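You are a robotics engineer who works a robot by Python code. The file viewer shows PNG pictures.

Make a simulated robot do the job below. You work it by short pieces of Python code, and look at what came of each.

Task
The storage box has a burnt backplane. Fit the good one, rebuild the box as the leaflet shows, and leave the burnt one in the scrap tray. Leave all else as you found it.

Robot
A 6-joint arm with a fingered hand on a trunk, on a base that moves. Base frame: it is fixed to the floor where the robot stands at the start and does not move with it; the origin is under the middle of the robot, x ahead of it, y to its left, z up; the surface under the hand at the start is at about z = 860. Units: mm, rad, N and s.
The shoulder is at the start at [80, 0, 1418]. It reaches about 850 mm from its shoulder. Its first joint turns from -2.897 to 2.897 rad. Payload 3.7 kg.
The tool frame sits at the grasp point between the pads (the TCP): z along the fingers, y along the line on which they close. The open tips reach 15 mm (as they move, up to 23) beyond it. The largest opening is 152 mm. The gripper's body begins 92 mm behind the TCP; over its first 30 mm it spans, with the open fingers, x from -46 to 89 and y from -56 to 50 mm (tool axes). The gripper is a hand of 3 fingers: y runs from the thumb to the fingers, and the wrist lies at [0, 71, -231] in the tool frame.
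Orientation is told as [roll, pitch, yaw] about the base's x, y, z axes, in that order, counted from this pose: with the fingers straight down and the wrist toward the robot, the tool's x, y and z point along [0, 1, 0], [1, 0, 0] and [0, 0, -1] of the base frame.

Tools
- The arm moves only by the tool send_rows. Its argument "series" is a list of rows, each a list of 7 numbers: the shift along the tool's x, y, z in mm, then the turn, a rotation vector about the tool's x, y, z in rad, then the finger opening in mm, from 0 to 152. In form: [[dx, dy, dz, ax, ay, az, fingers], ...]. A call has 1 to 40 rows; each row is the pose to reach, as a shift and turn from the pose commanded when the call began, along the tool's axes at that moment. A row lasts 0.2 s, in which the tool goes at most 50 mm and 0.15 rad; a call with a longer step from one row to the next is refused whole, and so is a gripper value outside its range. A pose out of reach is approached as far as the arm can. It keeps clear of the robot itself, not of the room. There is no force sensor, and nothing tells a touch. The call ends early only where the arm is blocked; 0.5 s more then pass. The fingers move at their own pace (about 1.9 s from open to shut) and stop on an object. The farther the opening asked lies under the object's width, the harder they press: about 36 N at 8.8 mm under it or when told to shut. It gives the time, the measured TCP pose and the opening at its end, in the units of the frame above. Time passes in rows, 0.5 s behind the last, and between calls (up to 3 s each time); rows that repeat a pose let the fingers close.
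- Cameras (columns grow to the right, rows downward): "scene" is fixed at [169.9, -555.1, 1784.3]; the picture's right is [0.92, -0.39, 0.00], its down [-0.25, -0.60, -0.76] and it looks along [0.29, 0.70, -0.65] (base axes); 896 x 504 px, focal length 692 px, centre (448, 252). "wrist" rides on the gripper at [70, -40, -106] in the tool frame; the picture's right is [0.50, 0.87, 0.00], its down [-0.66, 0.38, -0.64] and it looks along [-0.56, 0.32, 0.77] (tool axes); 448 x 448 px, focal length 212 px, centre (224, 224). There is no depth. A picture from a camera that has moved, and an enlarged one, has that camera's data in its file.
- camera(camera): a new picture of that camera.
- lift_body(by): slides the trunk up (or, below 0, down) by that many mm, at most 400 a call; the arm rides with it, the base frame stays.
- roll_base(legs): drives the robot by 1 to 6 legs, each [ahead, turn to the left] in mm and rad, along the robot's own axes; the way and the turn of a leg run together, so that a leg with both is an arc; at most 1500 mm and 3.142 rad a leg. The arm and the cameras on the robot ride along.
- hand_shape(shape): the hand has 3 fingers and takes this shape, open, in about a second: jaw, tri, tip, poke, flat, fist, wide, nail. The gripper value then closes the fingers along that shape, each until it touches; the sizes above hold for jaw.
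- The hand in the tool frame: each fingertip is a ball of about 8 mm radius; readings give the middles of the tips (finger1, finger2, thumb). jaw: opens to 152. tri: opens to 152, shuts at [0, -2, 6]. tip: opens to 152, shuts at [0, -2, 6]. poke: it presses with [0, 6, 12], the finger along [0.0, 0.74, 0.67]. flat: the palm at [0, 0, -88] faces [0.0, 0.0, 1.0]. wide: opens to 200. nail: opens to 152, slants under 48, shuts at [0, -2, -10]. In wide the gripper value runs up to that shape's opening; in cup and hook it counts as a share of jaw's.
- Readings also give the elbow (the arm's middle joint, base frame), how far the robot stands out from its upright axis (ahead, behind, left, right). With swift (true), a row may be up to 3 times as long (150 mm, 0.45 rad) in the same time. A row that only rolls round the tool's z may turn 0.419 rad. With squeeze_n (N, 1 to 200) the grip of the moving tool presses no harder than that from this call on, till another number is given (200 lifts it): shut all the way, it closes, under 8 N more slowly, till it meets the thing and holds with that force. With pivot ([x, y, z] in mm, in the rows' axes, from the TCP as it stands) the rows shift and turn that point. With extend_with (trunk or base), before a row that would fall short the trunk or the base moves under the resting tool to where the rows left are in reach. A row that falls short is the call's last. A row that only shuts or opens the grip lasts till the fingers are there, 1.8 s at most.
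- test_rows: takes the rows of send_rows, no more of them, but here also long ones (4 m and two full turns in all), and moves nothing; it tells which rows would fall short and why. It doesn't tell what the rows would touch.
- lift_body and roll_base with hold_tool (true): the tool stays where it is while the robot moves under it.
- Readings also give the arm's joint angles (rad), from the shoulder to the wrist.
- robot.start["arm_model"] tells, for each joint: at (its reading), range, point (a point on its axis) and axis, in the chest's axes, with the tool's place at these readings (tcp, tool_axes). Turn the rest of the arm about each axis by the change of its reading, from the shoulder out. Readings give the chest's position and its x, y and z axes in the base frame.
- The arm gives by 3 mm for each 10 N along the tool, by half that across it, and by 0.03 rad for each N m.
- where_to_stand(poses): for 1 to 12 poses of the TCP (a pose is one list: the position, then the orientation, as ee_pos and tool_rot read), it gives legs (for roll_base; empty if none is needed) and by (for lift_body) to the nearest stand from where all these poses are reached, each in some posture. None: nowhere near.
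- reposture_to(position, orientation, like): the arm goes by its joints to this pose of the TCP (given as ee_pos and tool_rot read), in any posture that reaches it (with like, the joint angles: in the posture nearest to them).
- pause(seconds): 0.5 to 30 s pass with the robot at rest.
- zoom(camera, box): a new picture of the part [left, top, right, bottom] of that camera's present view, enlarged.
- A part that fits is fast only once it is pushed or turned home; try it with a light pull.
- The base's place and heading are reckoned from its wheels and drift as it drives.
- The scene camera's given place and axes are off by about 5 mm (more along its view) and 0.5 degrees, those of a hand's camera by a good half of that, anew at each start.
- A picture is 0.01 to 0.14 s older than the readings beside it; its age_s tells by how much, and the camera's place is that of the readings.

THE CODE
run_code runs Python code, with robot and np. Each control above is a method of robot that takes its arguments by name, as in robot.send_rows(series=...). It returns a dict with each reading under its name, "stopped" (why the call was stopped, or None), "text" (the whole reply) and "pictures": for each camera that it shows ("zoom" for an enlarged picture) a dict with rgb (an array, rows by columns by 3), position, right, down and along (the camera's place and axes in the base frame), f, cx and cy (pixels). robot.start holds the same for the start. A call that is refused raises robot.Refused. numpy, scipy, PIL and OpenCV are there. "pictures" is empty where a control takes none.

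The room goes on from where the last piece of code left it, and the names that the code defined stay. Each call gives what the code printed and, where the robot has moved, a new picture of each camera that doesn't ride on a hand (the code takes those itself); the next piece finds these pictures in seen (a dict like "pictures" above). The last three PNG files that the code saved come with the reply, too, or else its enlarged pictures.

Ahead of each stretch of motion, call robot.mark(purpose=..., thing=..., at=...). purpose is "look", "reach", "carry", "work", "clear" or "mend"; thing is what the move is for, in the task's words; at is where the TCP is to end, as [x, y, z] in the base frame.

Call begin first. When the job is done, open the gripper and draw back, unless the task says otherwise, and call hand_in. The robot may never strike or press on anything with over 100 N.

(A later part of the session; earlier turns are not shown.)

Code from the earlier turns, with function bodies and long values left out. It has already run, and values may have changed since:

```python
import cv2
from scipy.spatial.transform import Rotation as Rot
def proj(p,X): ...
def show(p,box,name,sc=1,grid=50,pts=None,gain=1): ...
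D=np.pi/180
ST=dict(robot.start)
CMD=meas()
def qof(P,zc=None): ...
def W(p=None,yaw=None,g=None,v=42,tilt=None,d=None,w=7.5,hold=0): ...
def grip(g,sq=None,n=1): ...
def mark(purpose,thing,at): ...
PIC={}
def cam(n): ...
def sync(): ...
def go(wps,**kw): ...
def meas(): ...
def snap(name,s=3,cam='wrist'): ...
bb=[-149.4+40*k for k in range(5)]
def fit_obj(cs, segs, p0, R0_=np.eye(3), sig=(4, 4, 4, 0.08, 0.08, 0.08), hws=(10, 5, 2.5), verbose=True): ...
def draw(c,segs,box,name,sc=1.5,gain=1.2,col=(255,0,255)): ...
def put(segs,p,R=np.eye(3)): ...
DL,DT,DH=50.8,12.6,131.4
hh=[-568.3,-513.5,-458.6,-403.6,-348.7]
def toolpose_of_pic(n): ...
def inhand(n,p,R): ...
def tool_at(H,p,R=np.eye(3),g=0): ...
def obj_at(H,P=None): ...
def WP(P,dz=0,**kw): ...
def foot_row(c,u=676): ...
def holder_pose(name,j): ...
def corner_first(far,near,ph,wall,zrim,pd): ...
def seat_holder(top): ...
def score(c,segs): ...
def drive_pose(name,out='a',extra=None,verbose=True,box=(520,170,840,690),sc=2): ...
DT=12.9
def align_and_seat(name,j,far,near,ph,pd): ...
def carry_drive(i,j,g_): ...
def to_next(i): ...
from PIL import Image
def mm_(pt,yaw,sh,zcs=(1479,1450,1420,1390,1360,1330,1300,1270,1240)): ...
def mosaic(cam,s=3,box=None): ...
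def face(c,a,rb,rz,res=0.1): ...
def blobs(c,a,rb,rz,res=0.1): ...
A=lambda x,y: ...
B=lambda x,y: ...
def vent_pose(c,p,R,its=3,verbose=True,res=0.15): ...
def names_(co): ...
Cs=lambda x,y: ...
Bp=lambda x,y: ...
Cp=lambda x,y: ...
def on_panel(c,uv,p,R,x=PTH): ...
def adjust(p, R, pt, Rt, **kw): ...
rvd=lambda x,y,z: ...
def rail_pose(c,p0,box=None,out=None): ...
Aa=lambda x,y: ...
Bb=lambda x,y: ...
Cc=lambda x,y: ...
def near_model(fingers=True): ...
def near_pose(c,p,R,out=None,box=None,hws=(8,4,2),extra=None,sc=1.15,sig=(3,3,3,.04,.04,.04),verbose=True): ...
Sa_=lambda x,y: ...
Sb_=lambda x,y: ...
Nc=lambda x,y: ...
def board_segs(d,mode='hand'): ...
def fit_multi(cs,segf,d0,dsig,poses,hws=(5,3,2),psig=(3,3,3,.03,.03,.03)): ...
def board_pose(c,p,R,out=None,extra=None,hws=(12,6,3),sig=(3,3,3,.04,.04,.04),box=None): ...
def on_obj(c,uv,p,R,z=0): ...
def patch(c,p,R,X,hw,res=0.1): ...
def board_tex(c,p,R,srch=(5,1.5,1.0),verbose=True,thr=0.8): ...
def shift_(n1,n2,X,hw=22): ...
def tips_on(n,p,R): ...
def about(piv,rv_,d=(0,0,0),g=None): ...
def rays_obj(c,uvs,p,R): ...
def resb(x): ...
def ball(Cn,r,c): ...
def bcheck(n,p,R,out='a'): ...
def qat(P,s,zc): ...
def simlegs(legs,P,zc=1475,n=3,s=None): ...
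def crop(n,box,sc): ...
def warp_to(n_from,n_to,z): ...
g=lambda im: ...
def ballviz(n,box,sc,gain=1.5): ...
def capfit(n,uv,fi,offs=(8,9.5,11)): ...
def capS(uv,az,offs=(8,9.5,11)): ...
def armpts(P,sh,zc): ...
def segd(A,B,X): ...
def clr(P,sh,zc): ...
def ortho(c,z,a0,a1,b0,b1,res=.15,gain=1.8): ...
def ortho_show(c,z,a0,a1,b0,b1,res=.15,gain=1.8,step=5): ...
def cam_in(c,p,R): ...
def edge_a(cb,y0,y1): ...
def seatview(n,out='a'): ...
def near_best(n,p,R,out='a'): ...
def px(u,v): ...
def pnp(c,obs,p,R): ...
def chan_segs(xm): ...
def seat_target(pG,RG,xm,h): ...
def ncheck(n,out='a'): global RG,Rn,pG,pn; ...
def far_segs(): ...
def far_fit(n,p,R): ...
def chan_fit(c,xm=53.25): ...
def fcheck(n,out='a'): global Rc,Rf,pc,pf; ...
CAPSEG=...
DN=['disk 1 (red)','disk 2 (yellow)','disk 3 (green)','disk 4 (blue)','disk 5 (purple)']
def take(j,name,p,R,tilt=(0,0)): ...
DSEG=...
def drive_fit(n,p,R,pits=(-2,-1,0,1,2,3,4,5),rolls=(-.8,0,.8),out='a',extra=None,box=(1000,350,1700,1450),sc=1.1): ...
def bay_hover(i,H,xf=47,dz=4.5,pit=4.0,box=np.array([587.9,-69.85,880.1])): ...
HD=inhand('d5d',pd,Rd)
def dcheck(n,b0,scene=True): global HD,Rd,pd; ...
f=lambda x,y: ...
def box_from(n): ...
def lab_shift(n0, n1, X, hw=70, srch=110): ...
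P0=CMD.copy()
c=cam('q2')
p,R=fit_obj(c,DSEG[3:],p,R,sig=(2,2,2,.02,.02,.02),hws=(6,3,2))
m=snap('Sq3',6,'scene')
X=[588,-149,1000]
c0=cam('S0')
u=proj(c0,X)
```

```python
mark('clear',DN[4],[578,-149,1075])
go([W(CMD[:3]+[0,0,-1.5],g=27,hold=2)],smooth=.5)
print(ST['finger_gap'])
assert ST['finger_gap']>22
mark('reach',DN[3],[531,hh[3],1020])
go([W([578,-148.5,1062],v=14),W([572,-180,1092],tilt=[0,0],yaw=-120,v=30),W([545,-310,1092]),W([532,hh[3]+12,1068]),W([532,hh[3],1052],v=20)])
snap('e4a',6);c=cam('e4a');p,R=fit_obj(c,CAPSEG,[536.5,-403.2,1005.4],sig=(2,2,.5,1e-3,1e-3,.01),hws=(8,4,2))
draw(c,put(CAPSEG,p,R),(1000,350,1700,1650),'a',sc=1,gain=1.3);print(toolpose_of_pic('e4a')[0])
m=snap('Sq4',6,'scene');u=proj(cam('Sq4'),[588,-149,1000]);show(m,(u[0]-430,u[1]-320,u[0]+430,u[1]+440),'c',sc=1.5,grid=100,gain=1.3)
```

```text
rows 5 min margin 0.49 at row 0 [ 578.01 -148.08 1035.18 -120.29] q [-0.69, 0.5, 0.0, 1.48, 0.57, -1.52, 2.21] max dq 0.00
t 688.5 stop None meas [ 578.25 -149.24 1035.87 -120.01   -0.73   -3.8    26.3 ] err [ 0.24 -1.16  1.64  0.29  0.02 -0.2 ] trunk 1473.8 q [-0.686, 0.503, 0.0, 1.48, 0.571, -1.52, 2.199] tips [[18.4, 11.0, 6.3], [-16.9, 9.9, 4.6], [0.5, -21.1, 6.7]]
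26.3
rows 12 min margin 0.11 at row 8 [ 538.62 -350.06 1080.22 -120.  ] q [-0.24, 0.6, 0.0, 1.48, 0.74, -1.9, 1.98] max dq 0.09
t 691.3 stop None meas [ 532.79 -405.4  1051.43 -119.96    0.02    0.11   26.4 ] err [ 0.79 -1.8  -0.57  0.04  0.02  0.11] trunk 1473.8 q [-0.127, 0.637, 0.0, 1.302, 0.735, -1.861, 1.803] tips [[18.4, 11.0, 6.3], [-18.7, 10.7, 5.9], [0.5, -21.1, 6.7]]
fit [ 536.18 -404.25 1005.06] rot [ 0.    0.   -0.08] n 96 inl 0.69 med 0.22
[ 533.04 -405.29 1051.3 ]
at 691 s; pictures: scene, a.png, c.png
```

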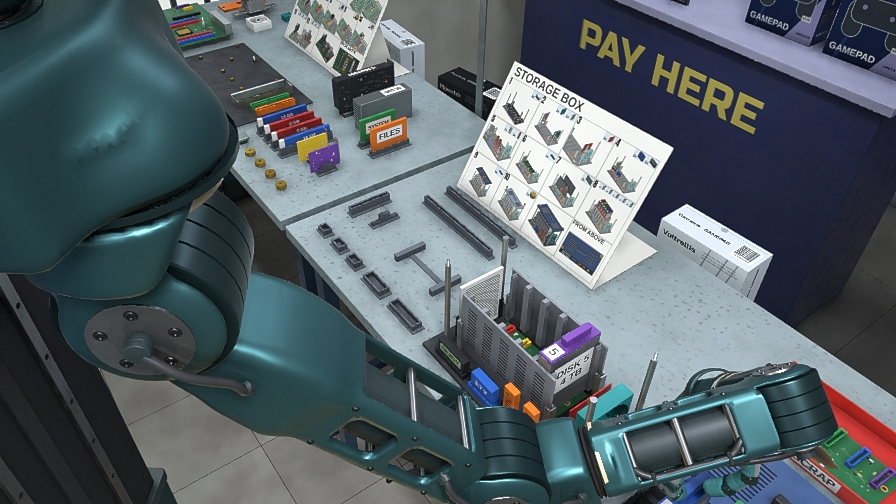

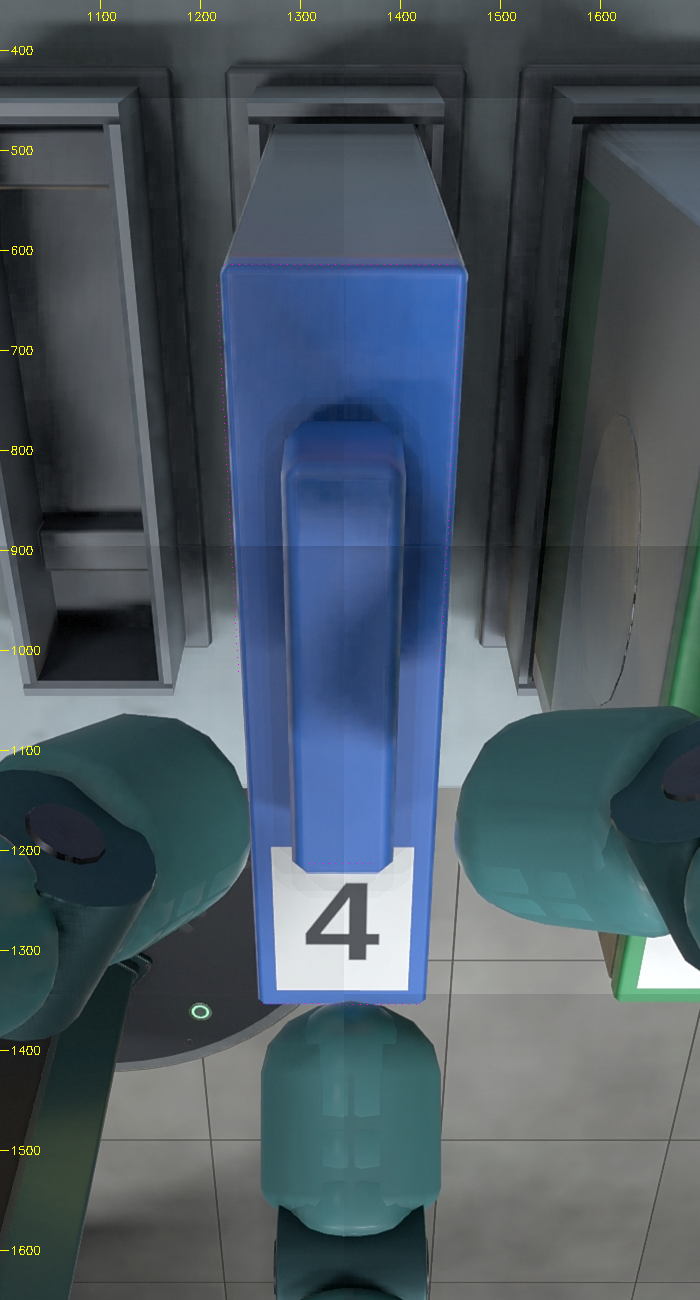

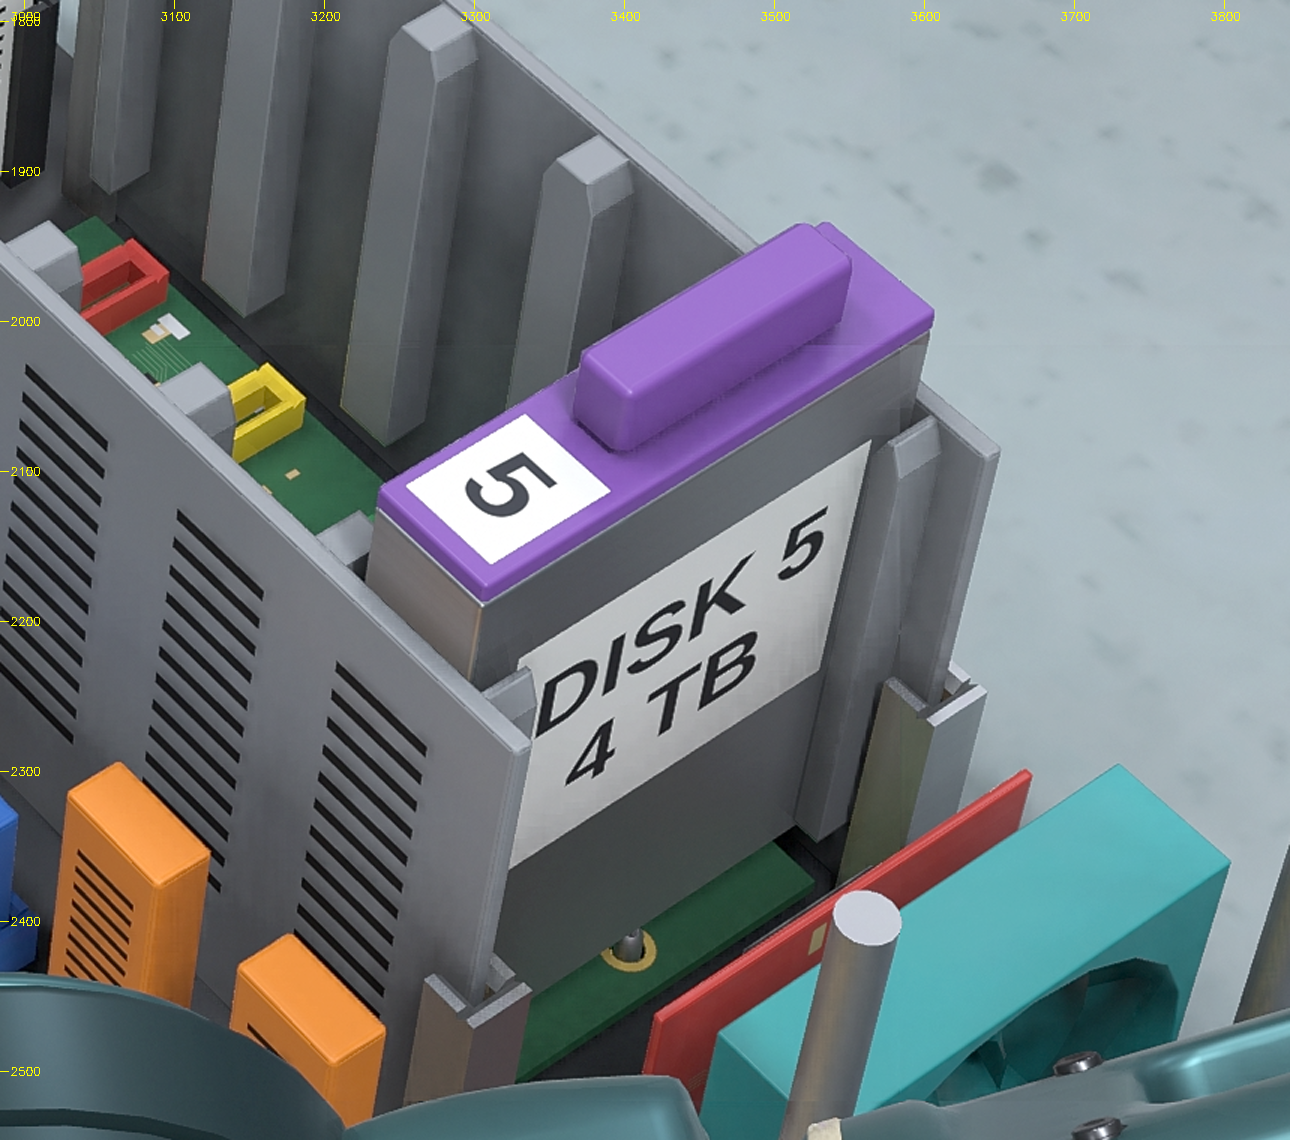

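```python
def take(j,name,p,R,tilt=None):
    x,_=toolpose_of_pic(name);tgt=p+R@[-5.7,0,15.0];g_=CMD[:3]+tgt-x;yaw=-120+Rot.from_matrix(R).as_rotvec()[2]/D
    print('grip at',g_)
    go([W(g_+[0,0,17],yaw=yaw,v=8),W(g_+[0,0,4],v=8),W(g_,v=4)],smooth=1)
    grip(0,36,n=4)
    rr=np.linalg.norm(np.array(ST['fingertips'])[:,:2],axis=1);print(rr);assert rr.min()>8.5 and rr.max()<18,rr
    mark('carry',DN[j],[580,bb[4-j],1033])
    go([W(g_+[0,0,8],v=4),W(g_+[0,0,44],v=10)],smooth=1)
    return g_
sync();print(CMD)
g_=take(3,'e4a',p+[0,-.4,0],R)
snap('e4b',6);p0,R0x=obj_at(HD);pd,Rd=drive_fit('e4b',p0,R0x);HD=inhand('e4b',pd,Rd);print(HD[0],Rot.from_matrix(Rd).as_rotvec()/D, pd-toolpose_of_pic('e4b')[0])
```

```text
[ 531.87 -403.42 1051.94 -120.01    0.02   -0.01   27.  ]
grip at [ 529.32 -402.77 1020.7 ]
rows 6 min margin 0.15 at row 0 [ 531.25 -403.26 1048.45 -120.02] q [-0.13, 0.63, 0.0, 1.31, 0.73, -1.86, 1.8] max dq 0.02
t 692.8 stop None meas [ 527.87 -403.57 1020.27 -119.94   -0.02    0.13   26.4 ] err [-1.45 -0.8  -0.43  0.14 -0.04  0.15] trunk 1474.2 q [-0.124, 0.6, 0.0, 1.251, 0.719, -1.798, 1.74] tips [[18.4, 11.0, 6.3], [-18.7, 10.7, 5.9], [0.5, -21.1, 6.7]]
t 695.0 stop None meas [ 528.74 -403.3  1020.5  -119.93   -0.04    0.04   11.2 ] err [-0.58 -0.52 -0.2   0.15 -0.05  0.05] trunk 1474.1 q [-0.124, 0.602, 0.0, 1.248, 0.719, -1.796, 1.738] tips [[13.1, 7.4, 5.4], [-8.7, 5.7, 5.2], [-0.2, -12.1, 5.8]]
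[15.05 10.4  12.1 ]
rows 7 min margin 0.11 at row 6 [ 529.32 -402.77 1064.7  -120.08] q [-0.13, 0.63, 0.0, 1.36, 0.75, -1.9, 1.84] max dq 0.02
t 697.6 stop None meas [ 531.72 -403.08 1064.45 -119.94   -0.02    0.18   11.3 ] err [ 2.41 -0.31 -0.25  0.13 -0.04  0.19] trunk 1473.0 q [-0.127, 0.641, 0.0, 1.351, 0.745, -1.901, 1.84] tips [[11.5, 7.2, 5.8], [-8.2, 4.7, 5.7], [0.2, -12.1, 4.6]]
fit [ 540.84 -404.87 1050.76] rot [-0.13  2.79  0.21] n 134 inl 0.77 med 0.41
scores [(51, np.float64(2.8)), (50, np.float64(1.2)), (49, np.float64(1.2)), (47, np.float64(2.8)), (47, np.float64(8.8)), (46, np.float64(2.8)), (46, np.float64(8.8)), (45, np.float64(9.2))]
[ 8.95 -3.51 13.75] [-0.13  2.79  0.21] [  9.44  -1.45 -13.79]
at 698 s; pictures: scene, a.png
```

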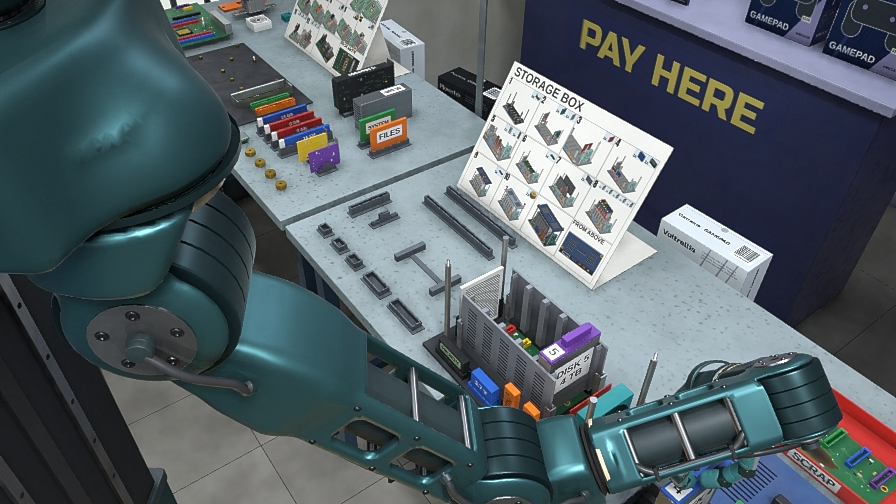

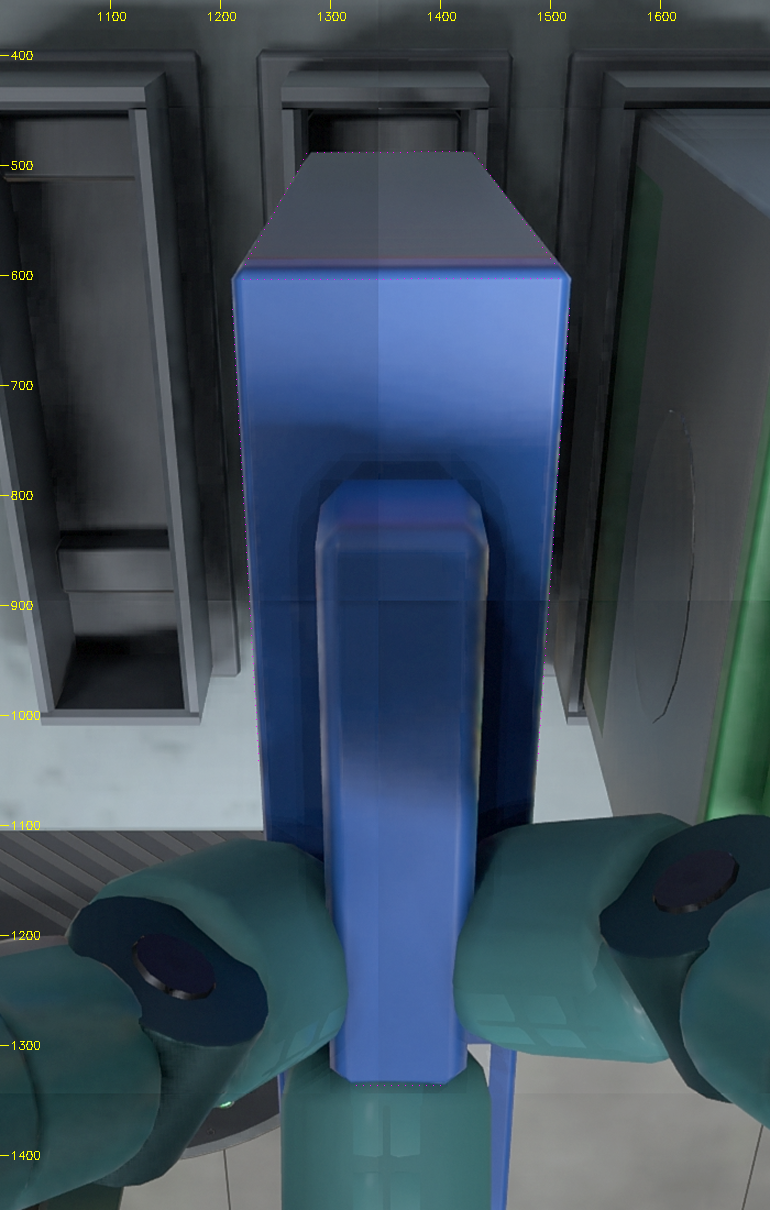

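```python
sync();Ph=bay_hover(1,HD);print(Ph,CMD)
def carry_ws(Ph,first):
    return first+[W([572,-302,1200],yaw=-133),W([578,-235,1203],yaw=-131),W([Ph[0],-150,1202],yaw=-127,tilt=Ph[4:6]*.5),W([Ph[0],Ph[1]-4,1196],yaw=Ph[3]-4,tilt=Ph[4:6]),WP(Ph,18,v=20),WP(Ph,v=8)]
ws=carry_ws(Ph,[W([545,-385,1125],yaw=-123)])
Ps=go(ws,dry=True)
for P in Ps:
    p_,R_=obj_at(HD,P);cs=np.array([p_+R_@[sx*DL,sy*DT,-DH] for sx in(-1,1) for sy in (-1,1)]);print(P[:6].round(1),'lowest',cs[:,2].min().round(1),'b',cs[:,1].min().round(1),cs[:,1].max().round(1),'a',cs[:,0].min().round(1),cs[:,0].max().round(1),round(qof(P)[1],2))
```

```text
[ 584.24 -108.4  1151.21 -120.19    0.03    1.47    0.  ] [ 529.44 -402.88 1064.64 -120.08    0.02   -0.02    0.  ]
rows 15 min margin 0.03 at row 4 [ 567.86 -313.2  1188.07 -131.33] q [-0.34, 0.77, 0.0, 1.62, 0.7, -1.97, 2.39] max dq 0.14
every row is in reach
fingertips at the last pose, as now bent (base frame): [[600.0, 27.0, 1146.0], [581.0, 34.0, 1147.0], [593.0, 49.0, 1146.0]]
[ 532.5 -399.4 1076.4 -120.6    0.    -0. ] lowest 929.1 b -414.2 -387.6 a 485.4 587.1 0.09
[ 540.6 -389.2 1107.7 -122.3    0.    -0. ] lowest 960.4 b -405.6 -376.1 a 493.2 595.5 0.06
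[ 549.9 -369.5 1138.3 -124.9    0.    -0. ] lowest 991.0 b -388.2 -354.3 a 501.9 605.1 0.04
[ 559.  -341.9 1164.  -128.2    0.    -0. ] lowest 1016.7 b -363.7 -324.0 a 510.5 614.6 0.04
[ 567.9 -313.2 1188.1 -131.3    0.    -0. ] lowest 1040.8 b -337.8 -292.9 a 519.0 623.5 0.03
[ 573.9 -279.3 1200.5 -132.2    0.    -0. ] lowest 1053.3 b -304.7 -258.3 a 524.9 629.6 0.04
[ 577.4 -240.7 1202.4 -131.1    0.     0. ] lowest 1055.1 b -265.1 -220.6 a 528.4 632.9 0.05
[ 580.4 -201.9 1202.6 -129.4    0.     0.3] lowest 1055.1 b -224.9 -183.1 a 531.0 635.3 0.07
[ 583.1 -163.1 1201.7 -127.5    0.     0.7] lowest 1053.8 b -184.3 -145.8 a 532.9 636.8 0.09
[ 584.2 -127.5 1196.8 -125.1    0.     1.2] lowest 1048.5 b -146.4 -112.1 a 533.2 636.4 0.12
[ 584.2 -110.8 1183.3 -122.3    0.     1.5] lowest 1034.7 b -127.2 -97.6 a 533.1 635.3 0.15
[ 584.2 -108.7 1168.8 -120.5    0.     1.5] lowest 1020.2 b -123.4 -97.0 a 533.5 635.0 0.18
[ 584.2 -108.4 1160.1 -120.2    0.     1.5] lowest 1011.5 b -122.8 -96.9 a 533.5 634.9 0.19
[ 584.2 -108.4 1153.6 -120.2    0.     1.5] lowest 1005.0 b -122.8 -96.9 a 533.5 634.9 0.21
[ 584.2 -108.4 1151.2 -120.2    0.     1.5] lowest 1002.6 b -122.8 -96.9 a 533.5 634.9 0.21
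at 698 s; pictures: scene
```

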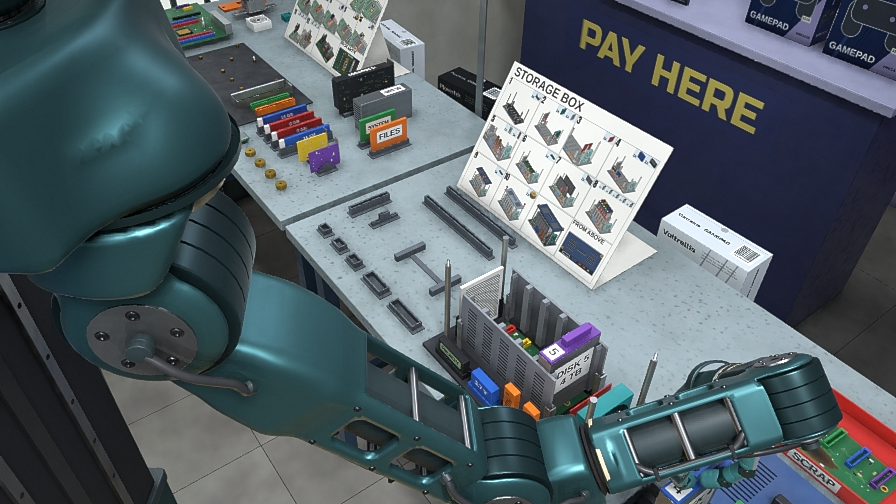

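```python
go(ws)
dcheck('e4c',bb[1]);box_from('e4c')
draw(cam('e4c'),put(DSEG,pd,Rd),(800,300,1900,1450),'a',sc=1.0,gain=1.3)
```

```text
rows 15 min margin 0.03 at row 4 [ 567.86 -313.2  1188.07 -131.33] q [-0.34, 0.77, 0.0, 1.62, 0.7, -1.97, 2.39] max dq 0.14
t 701.1 stop None meas [ 584.84 -106.7  1150.39 -120.23    0.1     1.54   11.7 ] err [ 0.59  1.7  -0.82 -0.05  0.07  0.06] trunk 1473.0 q [-0.764, 0.731, 0.0, 1.529, 0.567, -1.789, 2.466] tips [[11.5, 7.2, 5.8], [-8.2, 4.7, 5.7], [0.0, -10.9, 5.5]]
fit [ 594.31 -108.42 1135.95] rot [-0.01  3.65 -0.  ] n 136 inl 0.83 med 0.25
scores [(63, np.float64(3.7)), (62, np.float64(3.7)), (62, np.float64(3.7)), (58, np.float64(3.6)), (56, np.float64(3.0))]
in hand [ 9.25 -3.64 14.2 ] far [ 636.64 -108.45 1001.58] near [ 535.25 -108.45 1008.05]
board [587.12 -68.72 879.33] [-0.11  0.36  0.04] n 12 inl 11 med 0.17
at 701 s; pictures: scene, b.png, c.png, a.png
```

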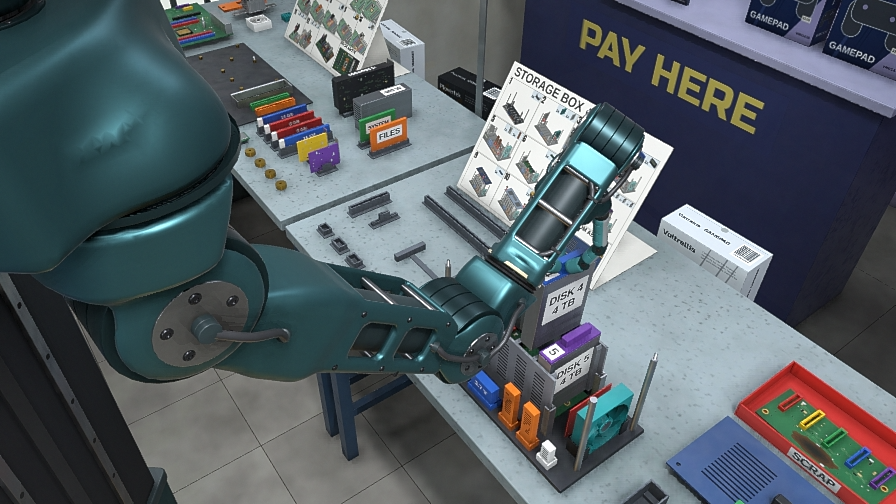

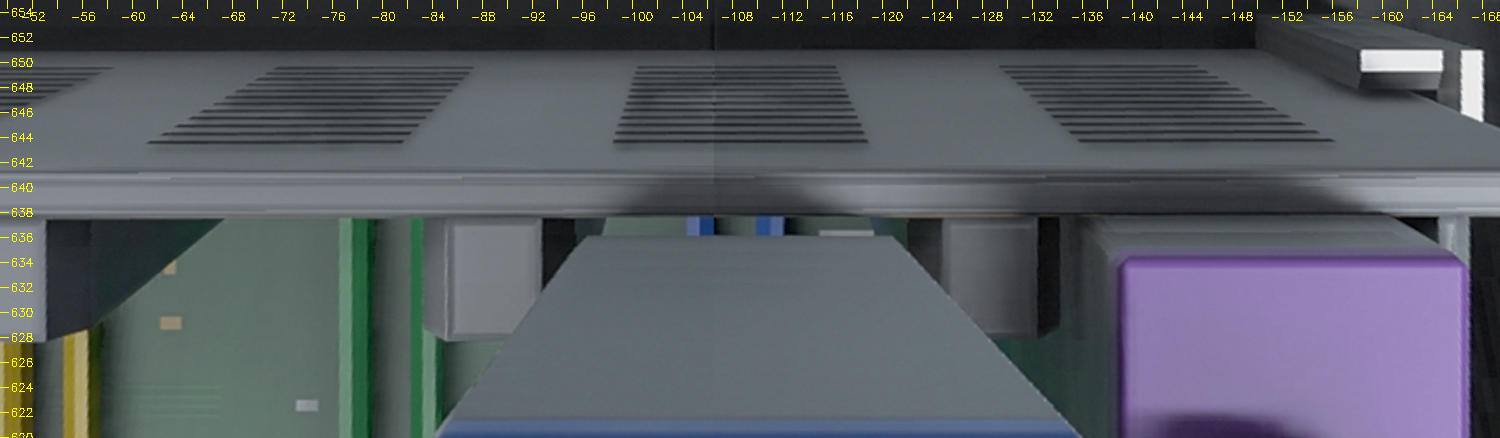

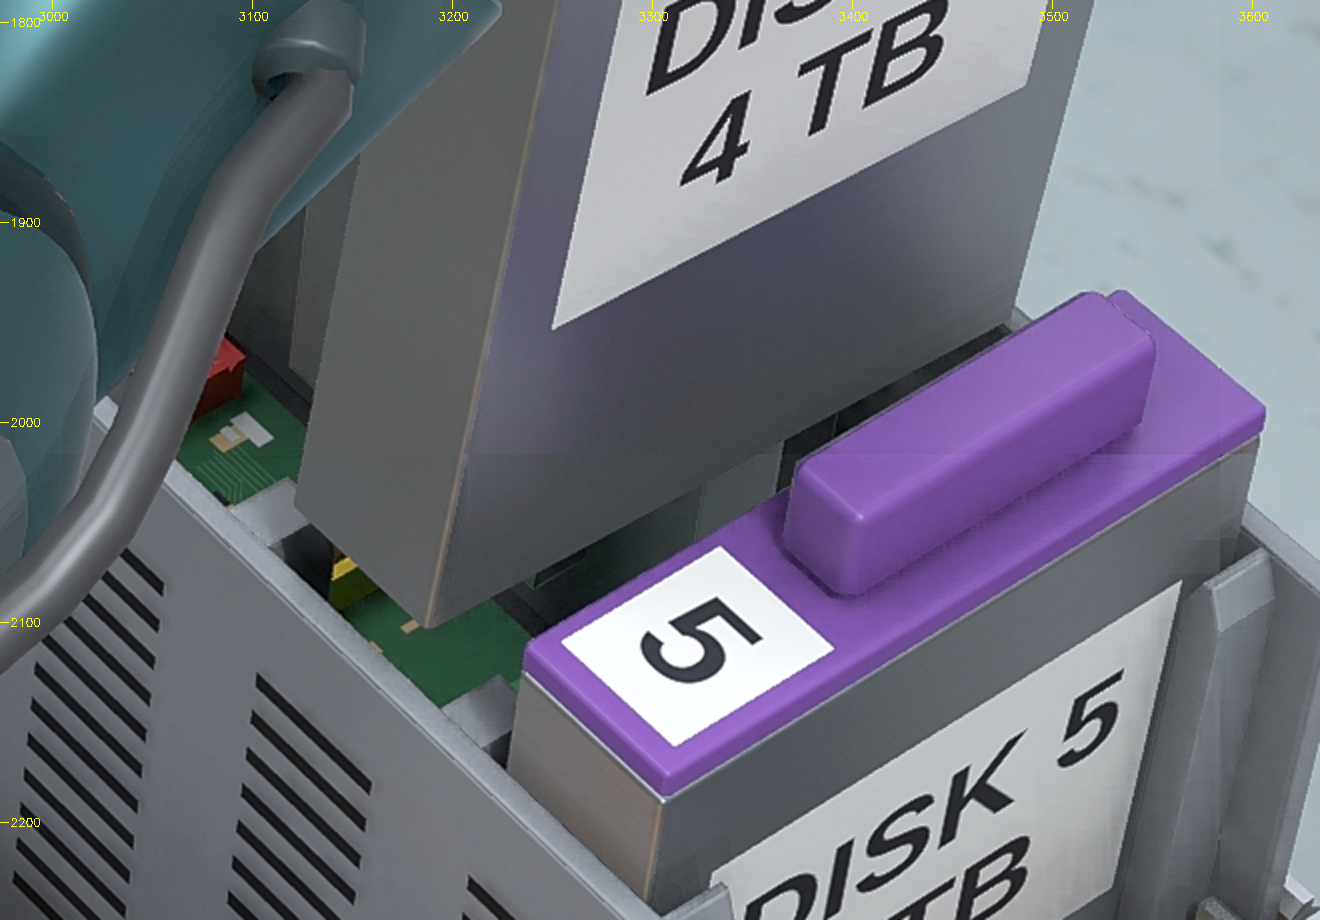

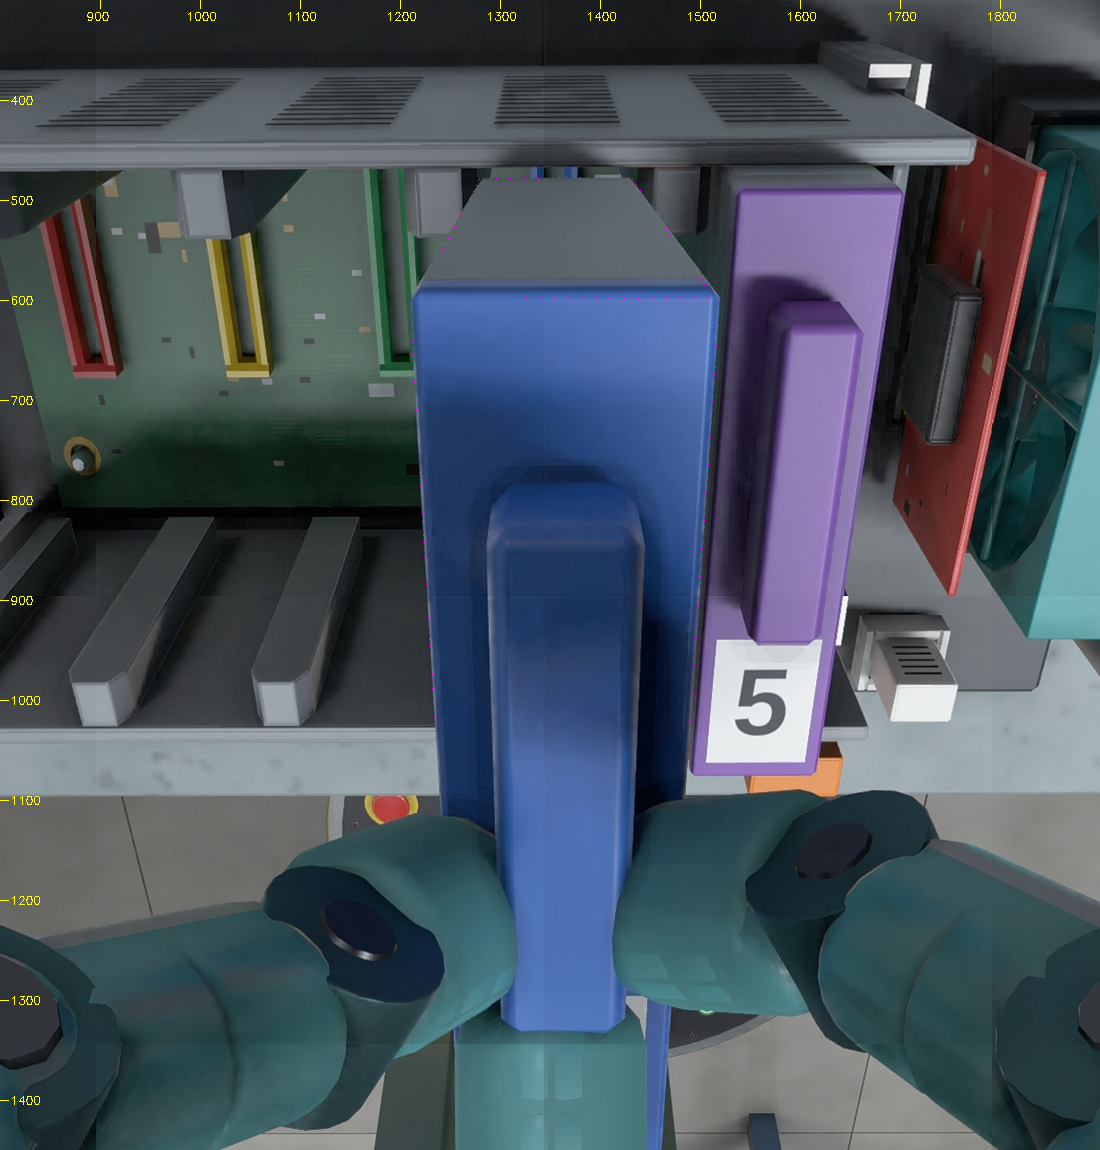

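```python
c=cam('e4c')
Image.fromarray(ortho_show(c,998.1,525,555,-100,40,.1,1.6,step=2)).save('a.png')
Image.fromarray(ortho_show(c,998.1,625,650,-100,40,.1,1.6,step=2)).save('b.png')
```

```text
at 701 s; pictures: a.png, b.png
```

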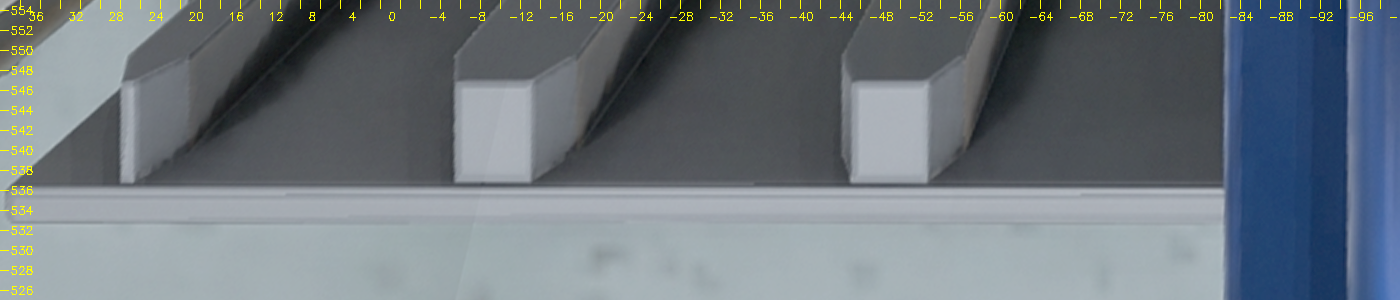

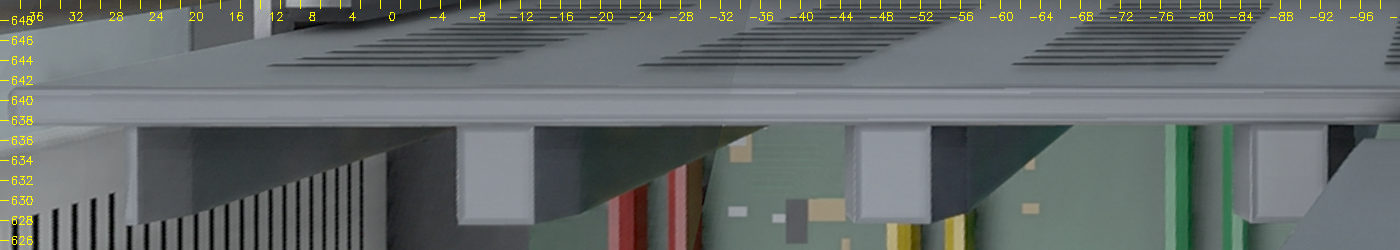

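```python
def enter(pd,Rd,b0,far_in=637.6,push=2.3):
    far=pd+Rd@[DL,0,-DH];pit=Rot.from_matrix(Rd).as_rotvec()[1]/D
    d1=np.array([min(0,far_in-1.3-far[0]),b0-far[1],995.0-far[2]]);d2=np.array([far_in+push-far[0],d1[1],d1[2]])
    P1=CMD.copy();P1[:3]+=d1;P2=CMD.copy();P2[:3]+=d2
    piv=far+(CMD[:3]-CMD[:3])
    P3=about(piv,(0,-(pit-1.7),0),d=d2+[.2,0,0]);P4=P3.copy();P4[2]-=6
    print(d1,d2)
    go([WP(P1,v=3),WP(P2,v=2),WP(P3,v=3,w=1),WP(P4,v=2.5)],smooth=.8)
enter(pd,Rd,-108.8)
dcheck('e4d',bb[1])
```

```text
[-0.34 -0.35 -6.58] [ 3.26 -0.35 -6.58]
rows 10 min margin 0.22 at row 0 [ 584.16 -108.48 1149.58 -120.19] q [-0.76, 0.73, 0.0, 1.53, 0.57, -1.79, 2.46] max dq 0.03
t 703.6 stop None meas [ 581.9  -109.33 1136.88 -120.18    0.06   -0.15   11.6 ] err [-0.74 -0.58  0.12  0.01  0.03  0.32] trunk 1474.1 q [-0.763, 0.681, 0.0, 1.567, 0.56, -1.756, 2.44] tips [[11.5, 7.2, 5.8], [-8.2, 4.7, 5.7], [0.0, -10.9, 5.5]]
fit [ 592.29 -110.76 1122.99] rot [0.07 2.69 0.17] n 134 inl 0.98 med 0.24
scores [(80, np.float64(2.7)), (80, np.float64(2.7)), (60, np.float64(1.0)), (57, np.float64(2.4)), (49, np.float64(0.2))]
in hand [ 9.73 -3.95 13.69] far [ 636.87 -110.46  989.35] near [ 535.38 -110.76  994.11]
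at 704 s; pictures: scene, b.png, c.png
```

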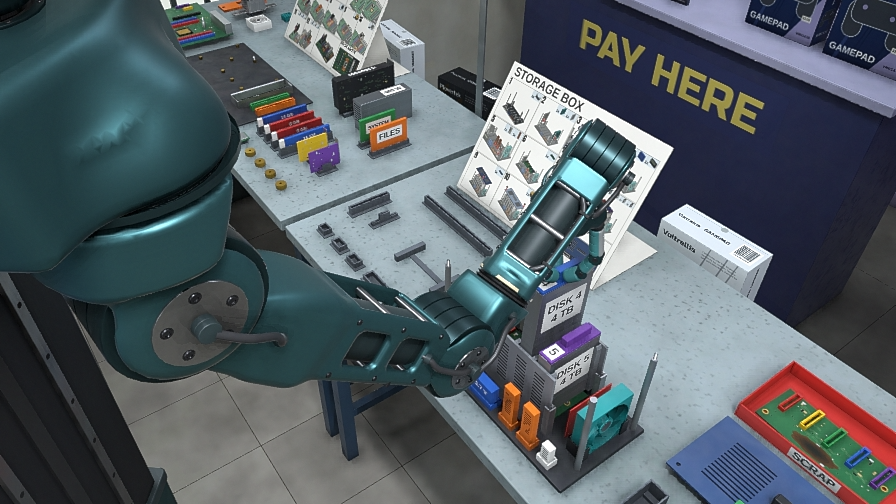

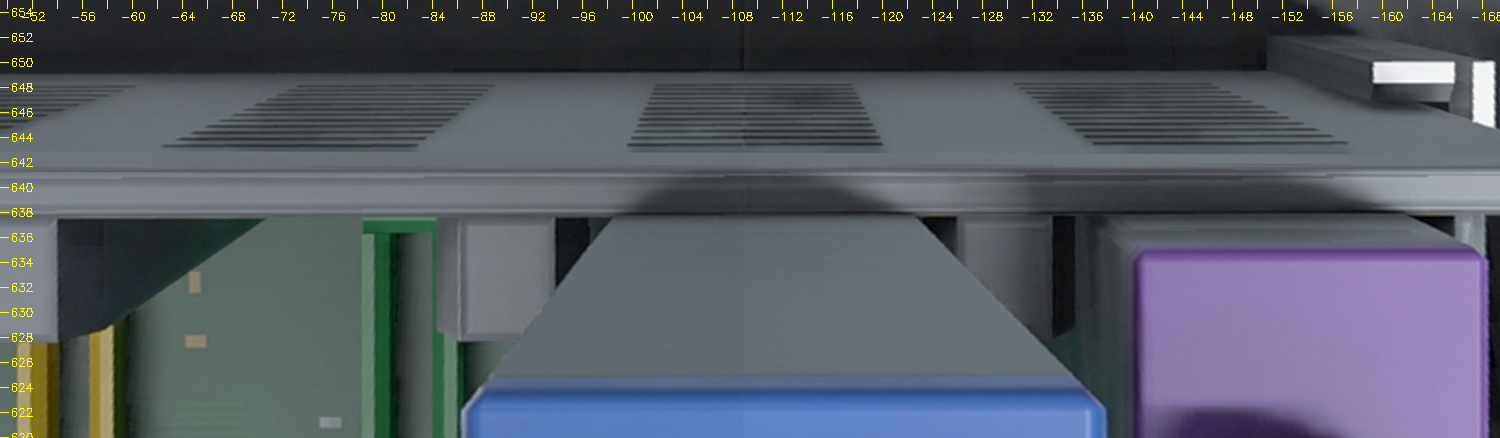

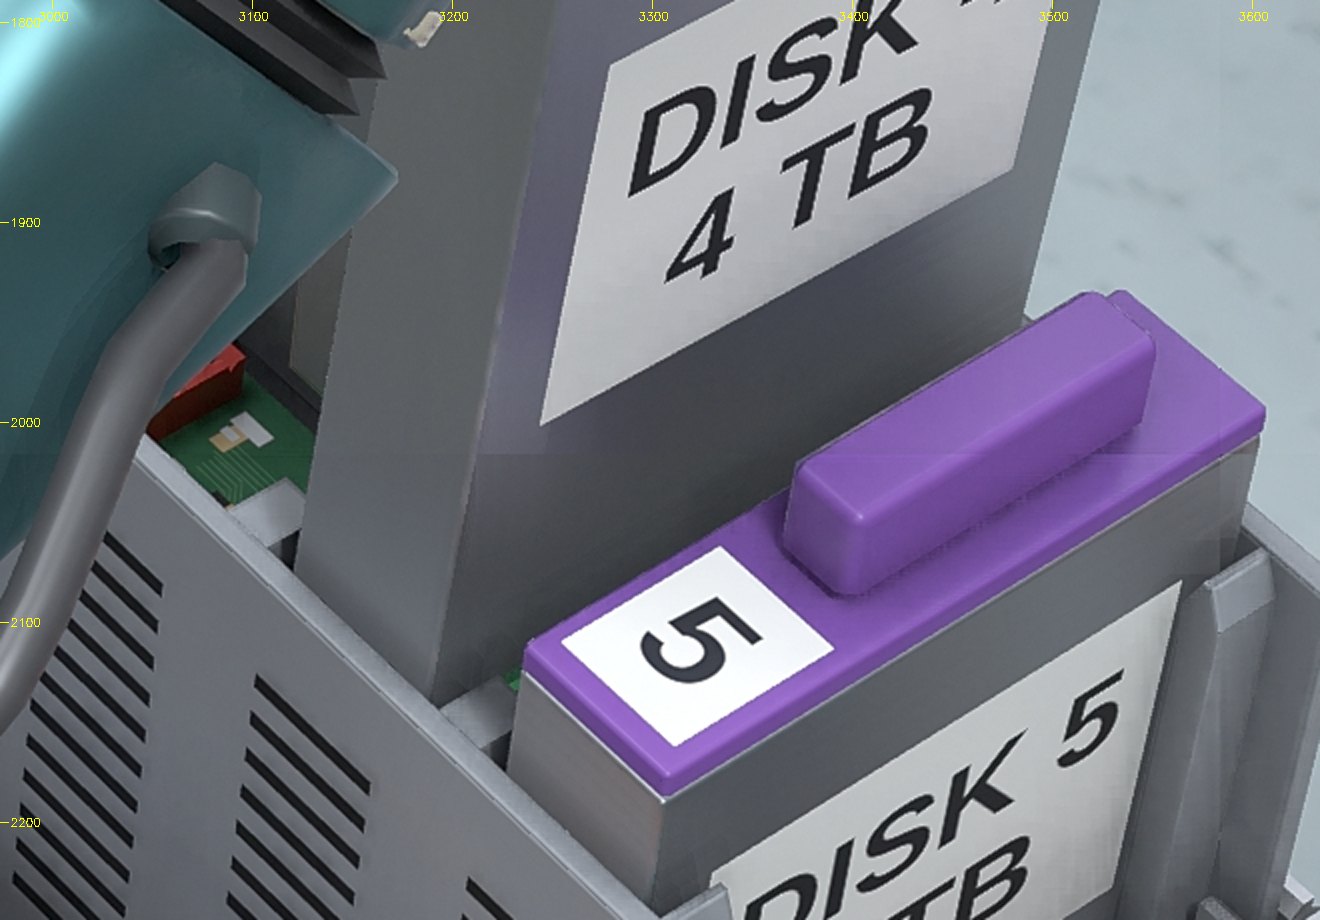

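```python
Hc=(HD[0],rvd(0,0,0)@HD[1])
def slide(i,H,z1=1106,z2=1030,a=587.5,dp=.3):
    Pa=tool_at(H,[a+.6,bb[i],z1],rvd(0,dp+.3,0));Pb=tool_at(H,[a,bb[i],z2],rvd(0,dp,0));print(Pa,Pb)
    go([WP(Pa,v=6,w=1.2),WP(Pb,8,v=14),WP(Pb,v=6)],smooth=1)
slide(1,HD)
def capcheck(n,i):
    snap(n,6);c=cam(n);p,R=obj_at(HD);p,R=fit_obj(c,DSEG[3:],p,R,sig=(2,2,2,.02,.02,.02),hws=(6,3,2))
    draw(c,put(DSEG[3:],p,R),(800,350,1900,1450),'a',sc=1.0,gain=1.3)
    m=snap('S'+n,6,'scene');u=proj(cam('S'+n),[588,bb[i],1010]);show(m,(u[0]-330,u[1]-220,u[0]+330,u[1]+240),'c',sc=2,grid=100,gain=1.3)
    return p,R
p,R=capcheck('e4e',1);box_from('e4e');
pp,Rp_=fit_obj(cam('e4e'),CAPSEG,[587.3,-149.4,1020.2],sig=(2,2,2,1e-3,1e-3,.01),hws=(8,4,2))
```

```text
[ 577.18 -107.89 1119.28 -120.32   -0.02   -2.22    0.  ] [ 576.51 -107.89 1043.22 -120.32   -0.02   -2.52    0.  ]
rows 11 min margin 0.26 at row 0 [ 581.81 -108.62 1134.11 -120.21] q [-0.77, 0.67, 0.0, 1.57, 0.56, -1.74, 2.43] max dq 0.03
t 706.3 stop None meas [ 575.49 -108.35 1043.05 -120.24   -0.06   -2.61   11.4 ] err [-1.02 -0.46 -0.17  0.09 -0.04 -0.09] trunk 1474.1 q [-0.77, 0.52, 0.0, 1.482, 0.541, -1.508, 2.292] tips [[11.5, 7.2, 5.8], [-8.2, 4.7, 5.7], [0.0, -10.9, 5.5]]
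fit [ 586.57 -109.69 1029.87] rot [-0.15  1.03 -0.02] n 85 inl 0.86 med 0.15
board [586.8  -68.58 881.8 ] [-4.27  7.12 -0.25] n 10 inl 3 med 2.93
fit [ 587.26 -149.18 1020.73] rot [-0.01 -0.01  0.07] n 100 inl 0.87 med 0.20
at 706 s; pictures: scene, a.png, c.png
```

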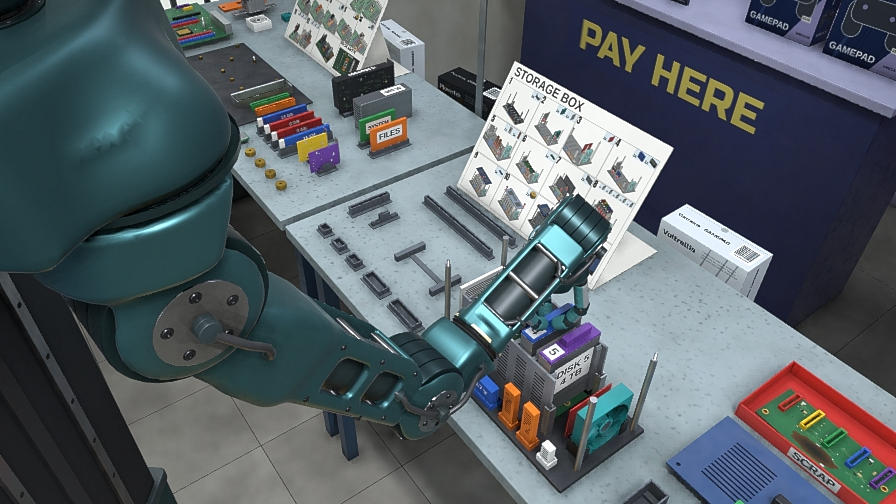

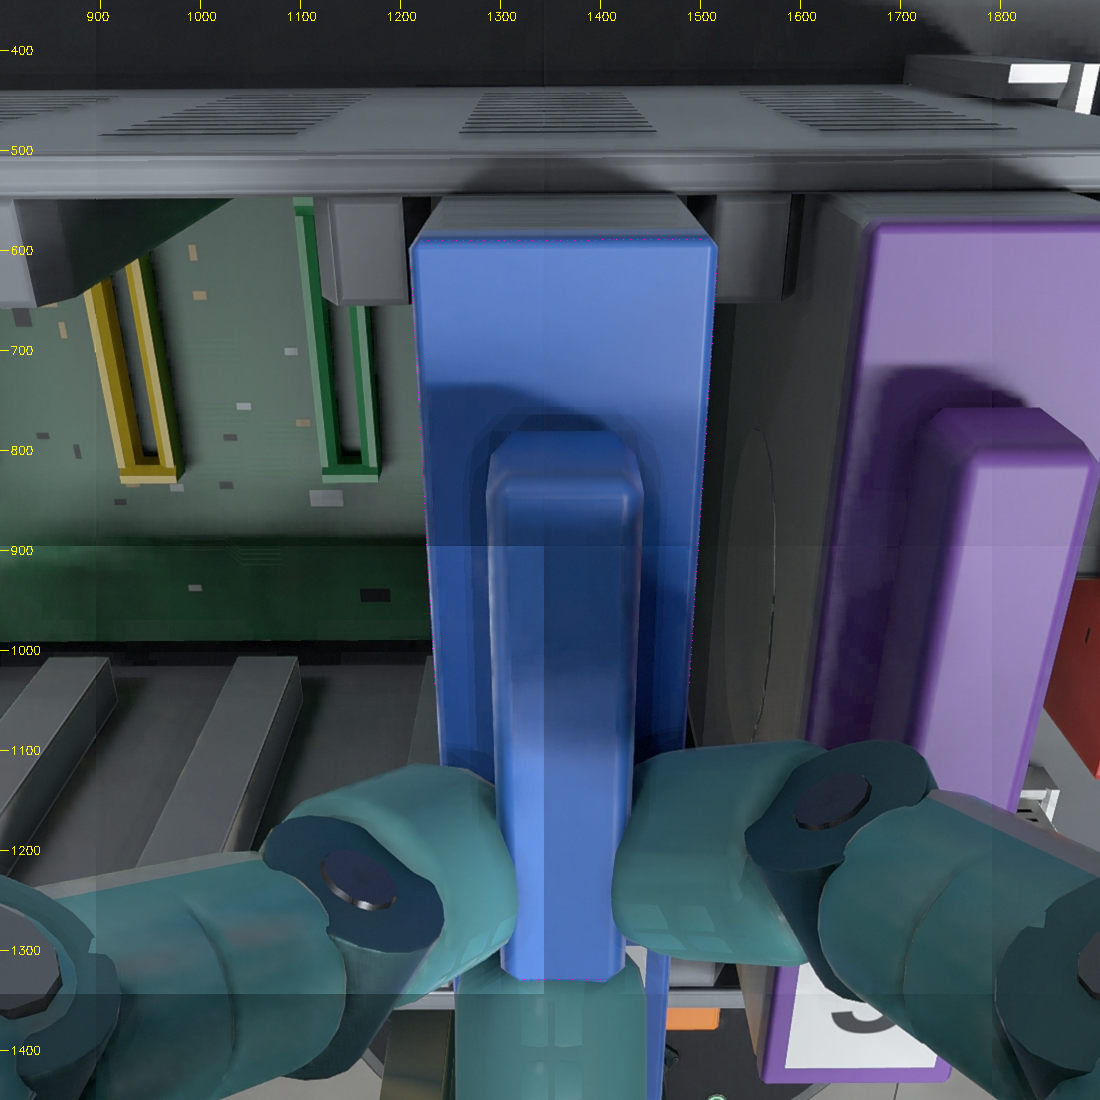

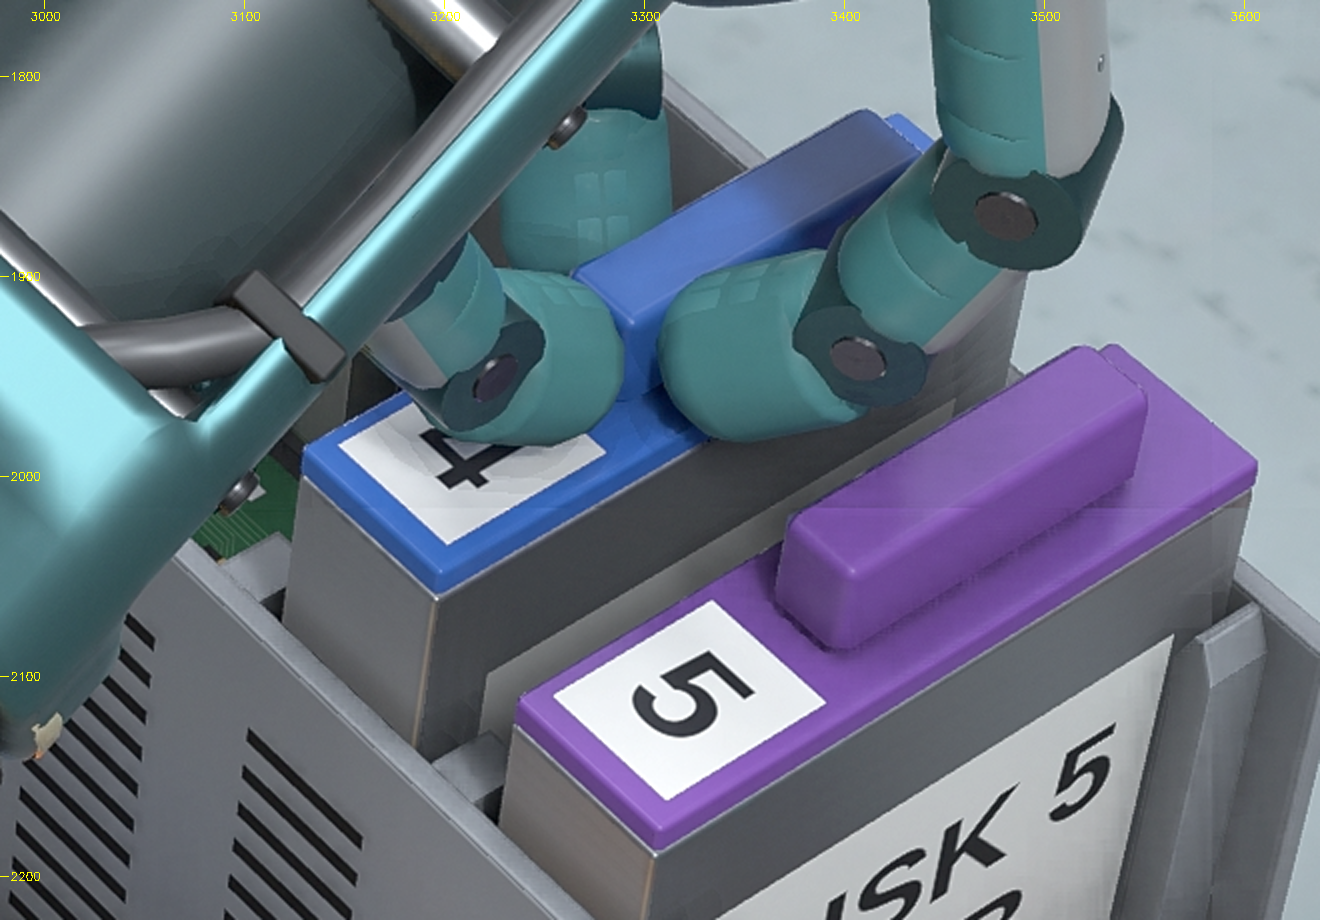

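```python
mark('work',DN[3],[577,-108,1034])
P0=CMD.copy()
go([W(P0[:3]+[.5,.3,-3],v=2.5),W(P0[:3]+[.5,.3,-17.3],v=2.5,hold=1)],smooth=.6)
p,R=capcheck('e4f',1)
pp,Rp_=fit_obj(cam('e4f'),CAPSEG,[587.3,-149.4,1020.2],sig=(2,2,2,1e-3,1e-3,.01),hws=(8,4,2))
lab_shift('Se4e','Se4f',[540,-120,1029],hw=22)
```

```text
rows 9 min margin 0.51 at row 0 [ 576.78 -107.73 1041.59 -120.32] q [-0.77, 0.52, 0.0, 1.47, 0.54, -1.5, 2.29] max dq 0.01
t 708.6 stop None meas [ 575.15 -107.47 1034.24 -120.27   -0.09   -3.04   12.6 ] err [-1.86  0.12  8.32  0.06 -0.07 -0.51] trunk 1474.7 q [-0.771, 0.511, 0.0, 1.452, 0.541, -1.47, 2.271] tips [[11.5, 7.2, 5.8], [-8.2, 4.7, 5.7], [0.0, -10.9, 5.5]]
fit [ 586.62 -109.07 1021.81] rot [ 0.03  0.83 -0.05] n 86 inl 0.84 med 0.15
fit [ 587.37 -149.17 1020.79] rot [ 0.01  0.01 -0.36] n 99 inl 0.66 med 0.61
px [-2.7 24.1] da,dz [ 0.24 -8.82] corr 0.99
at 709 s; pictures: scene, a.png, c.png
```

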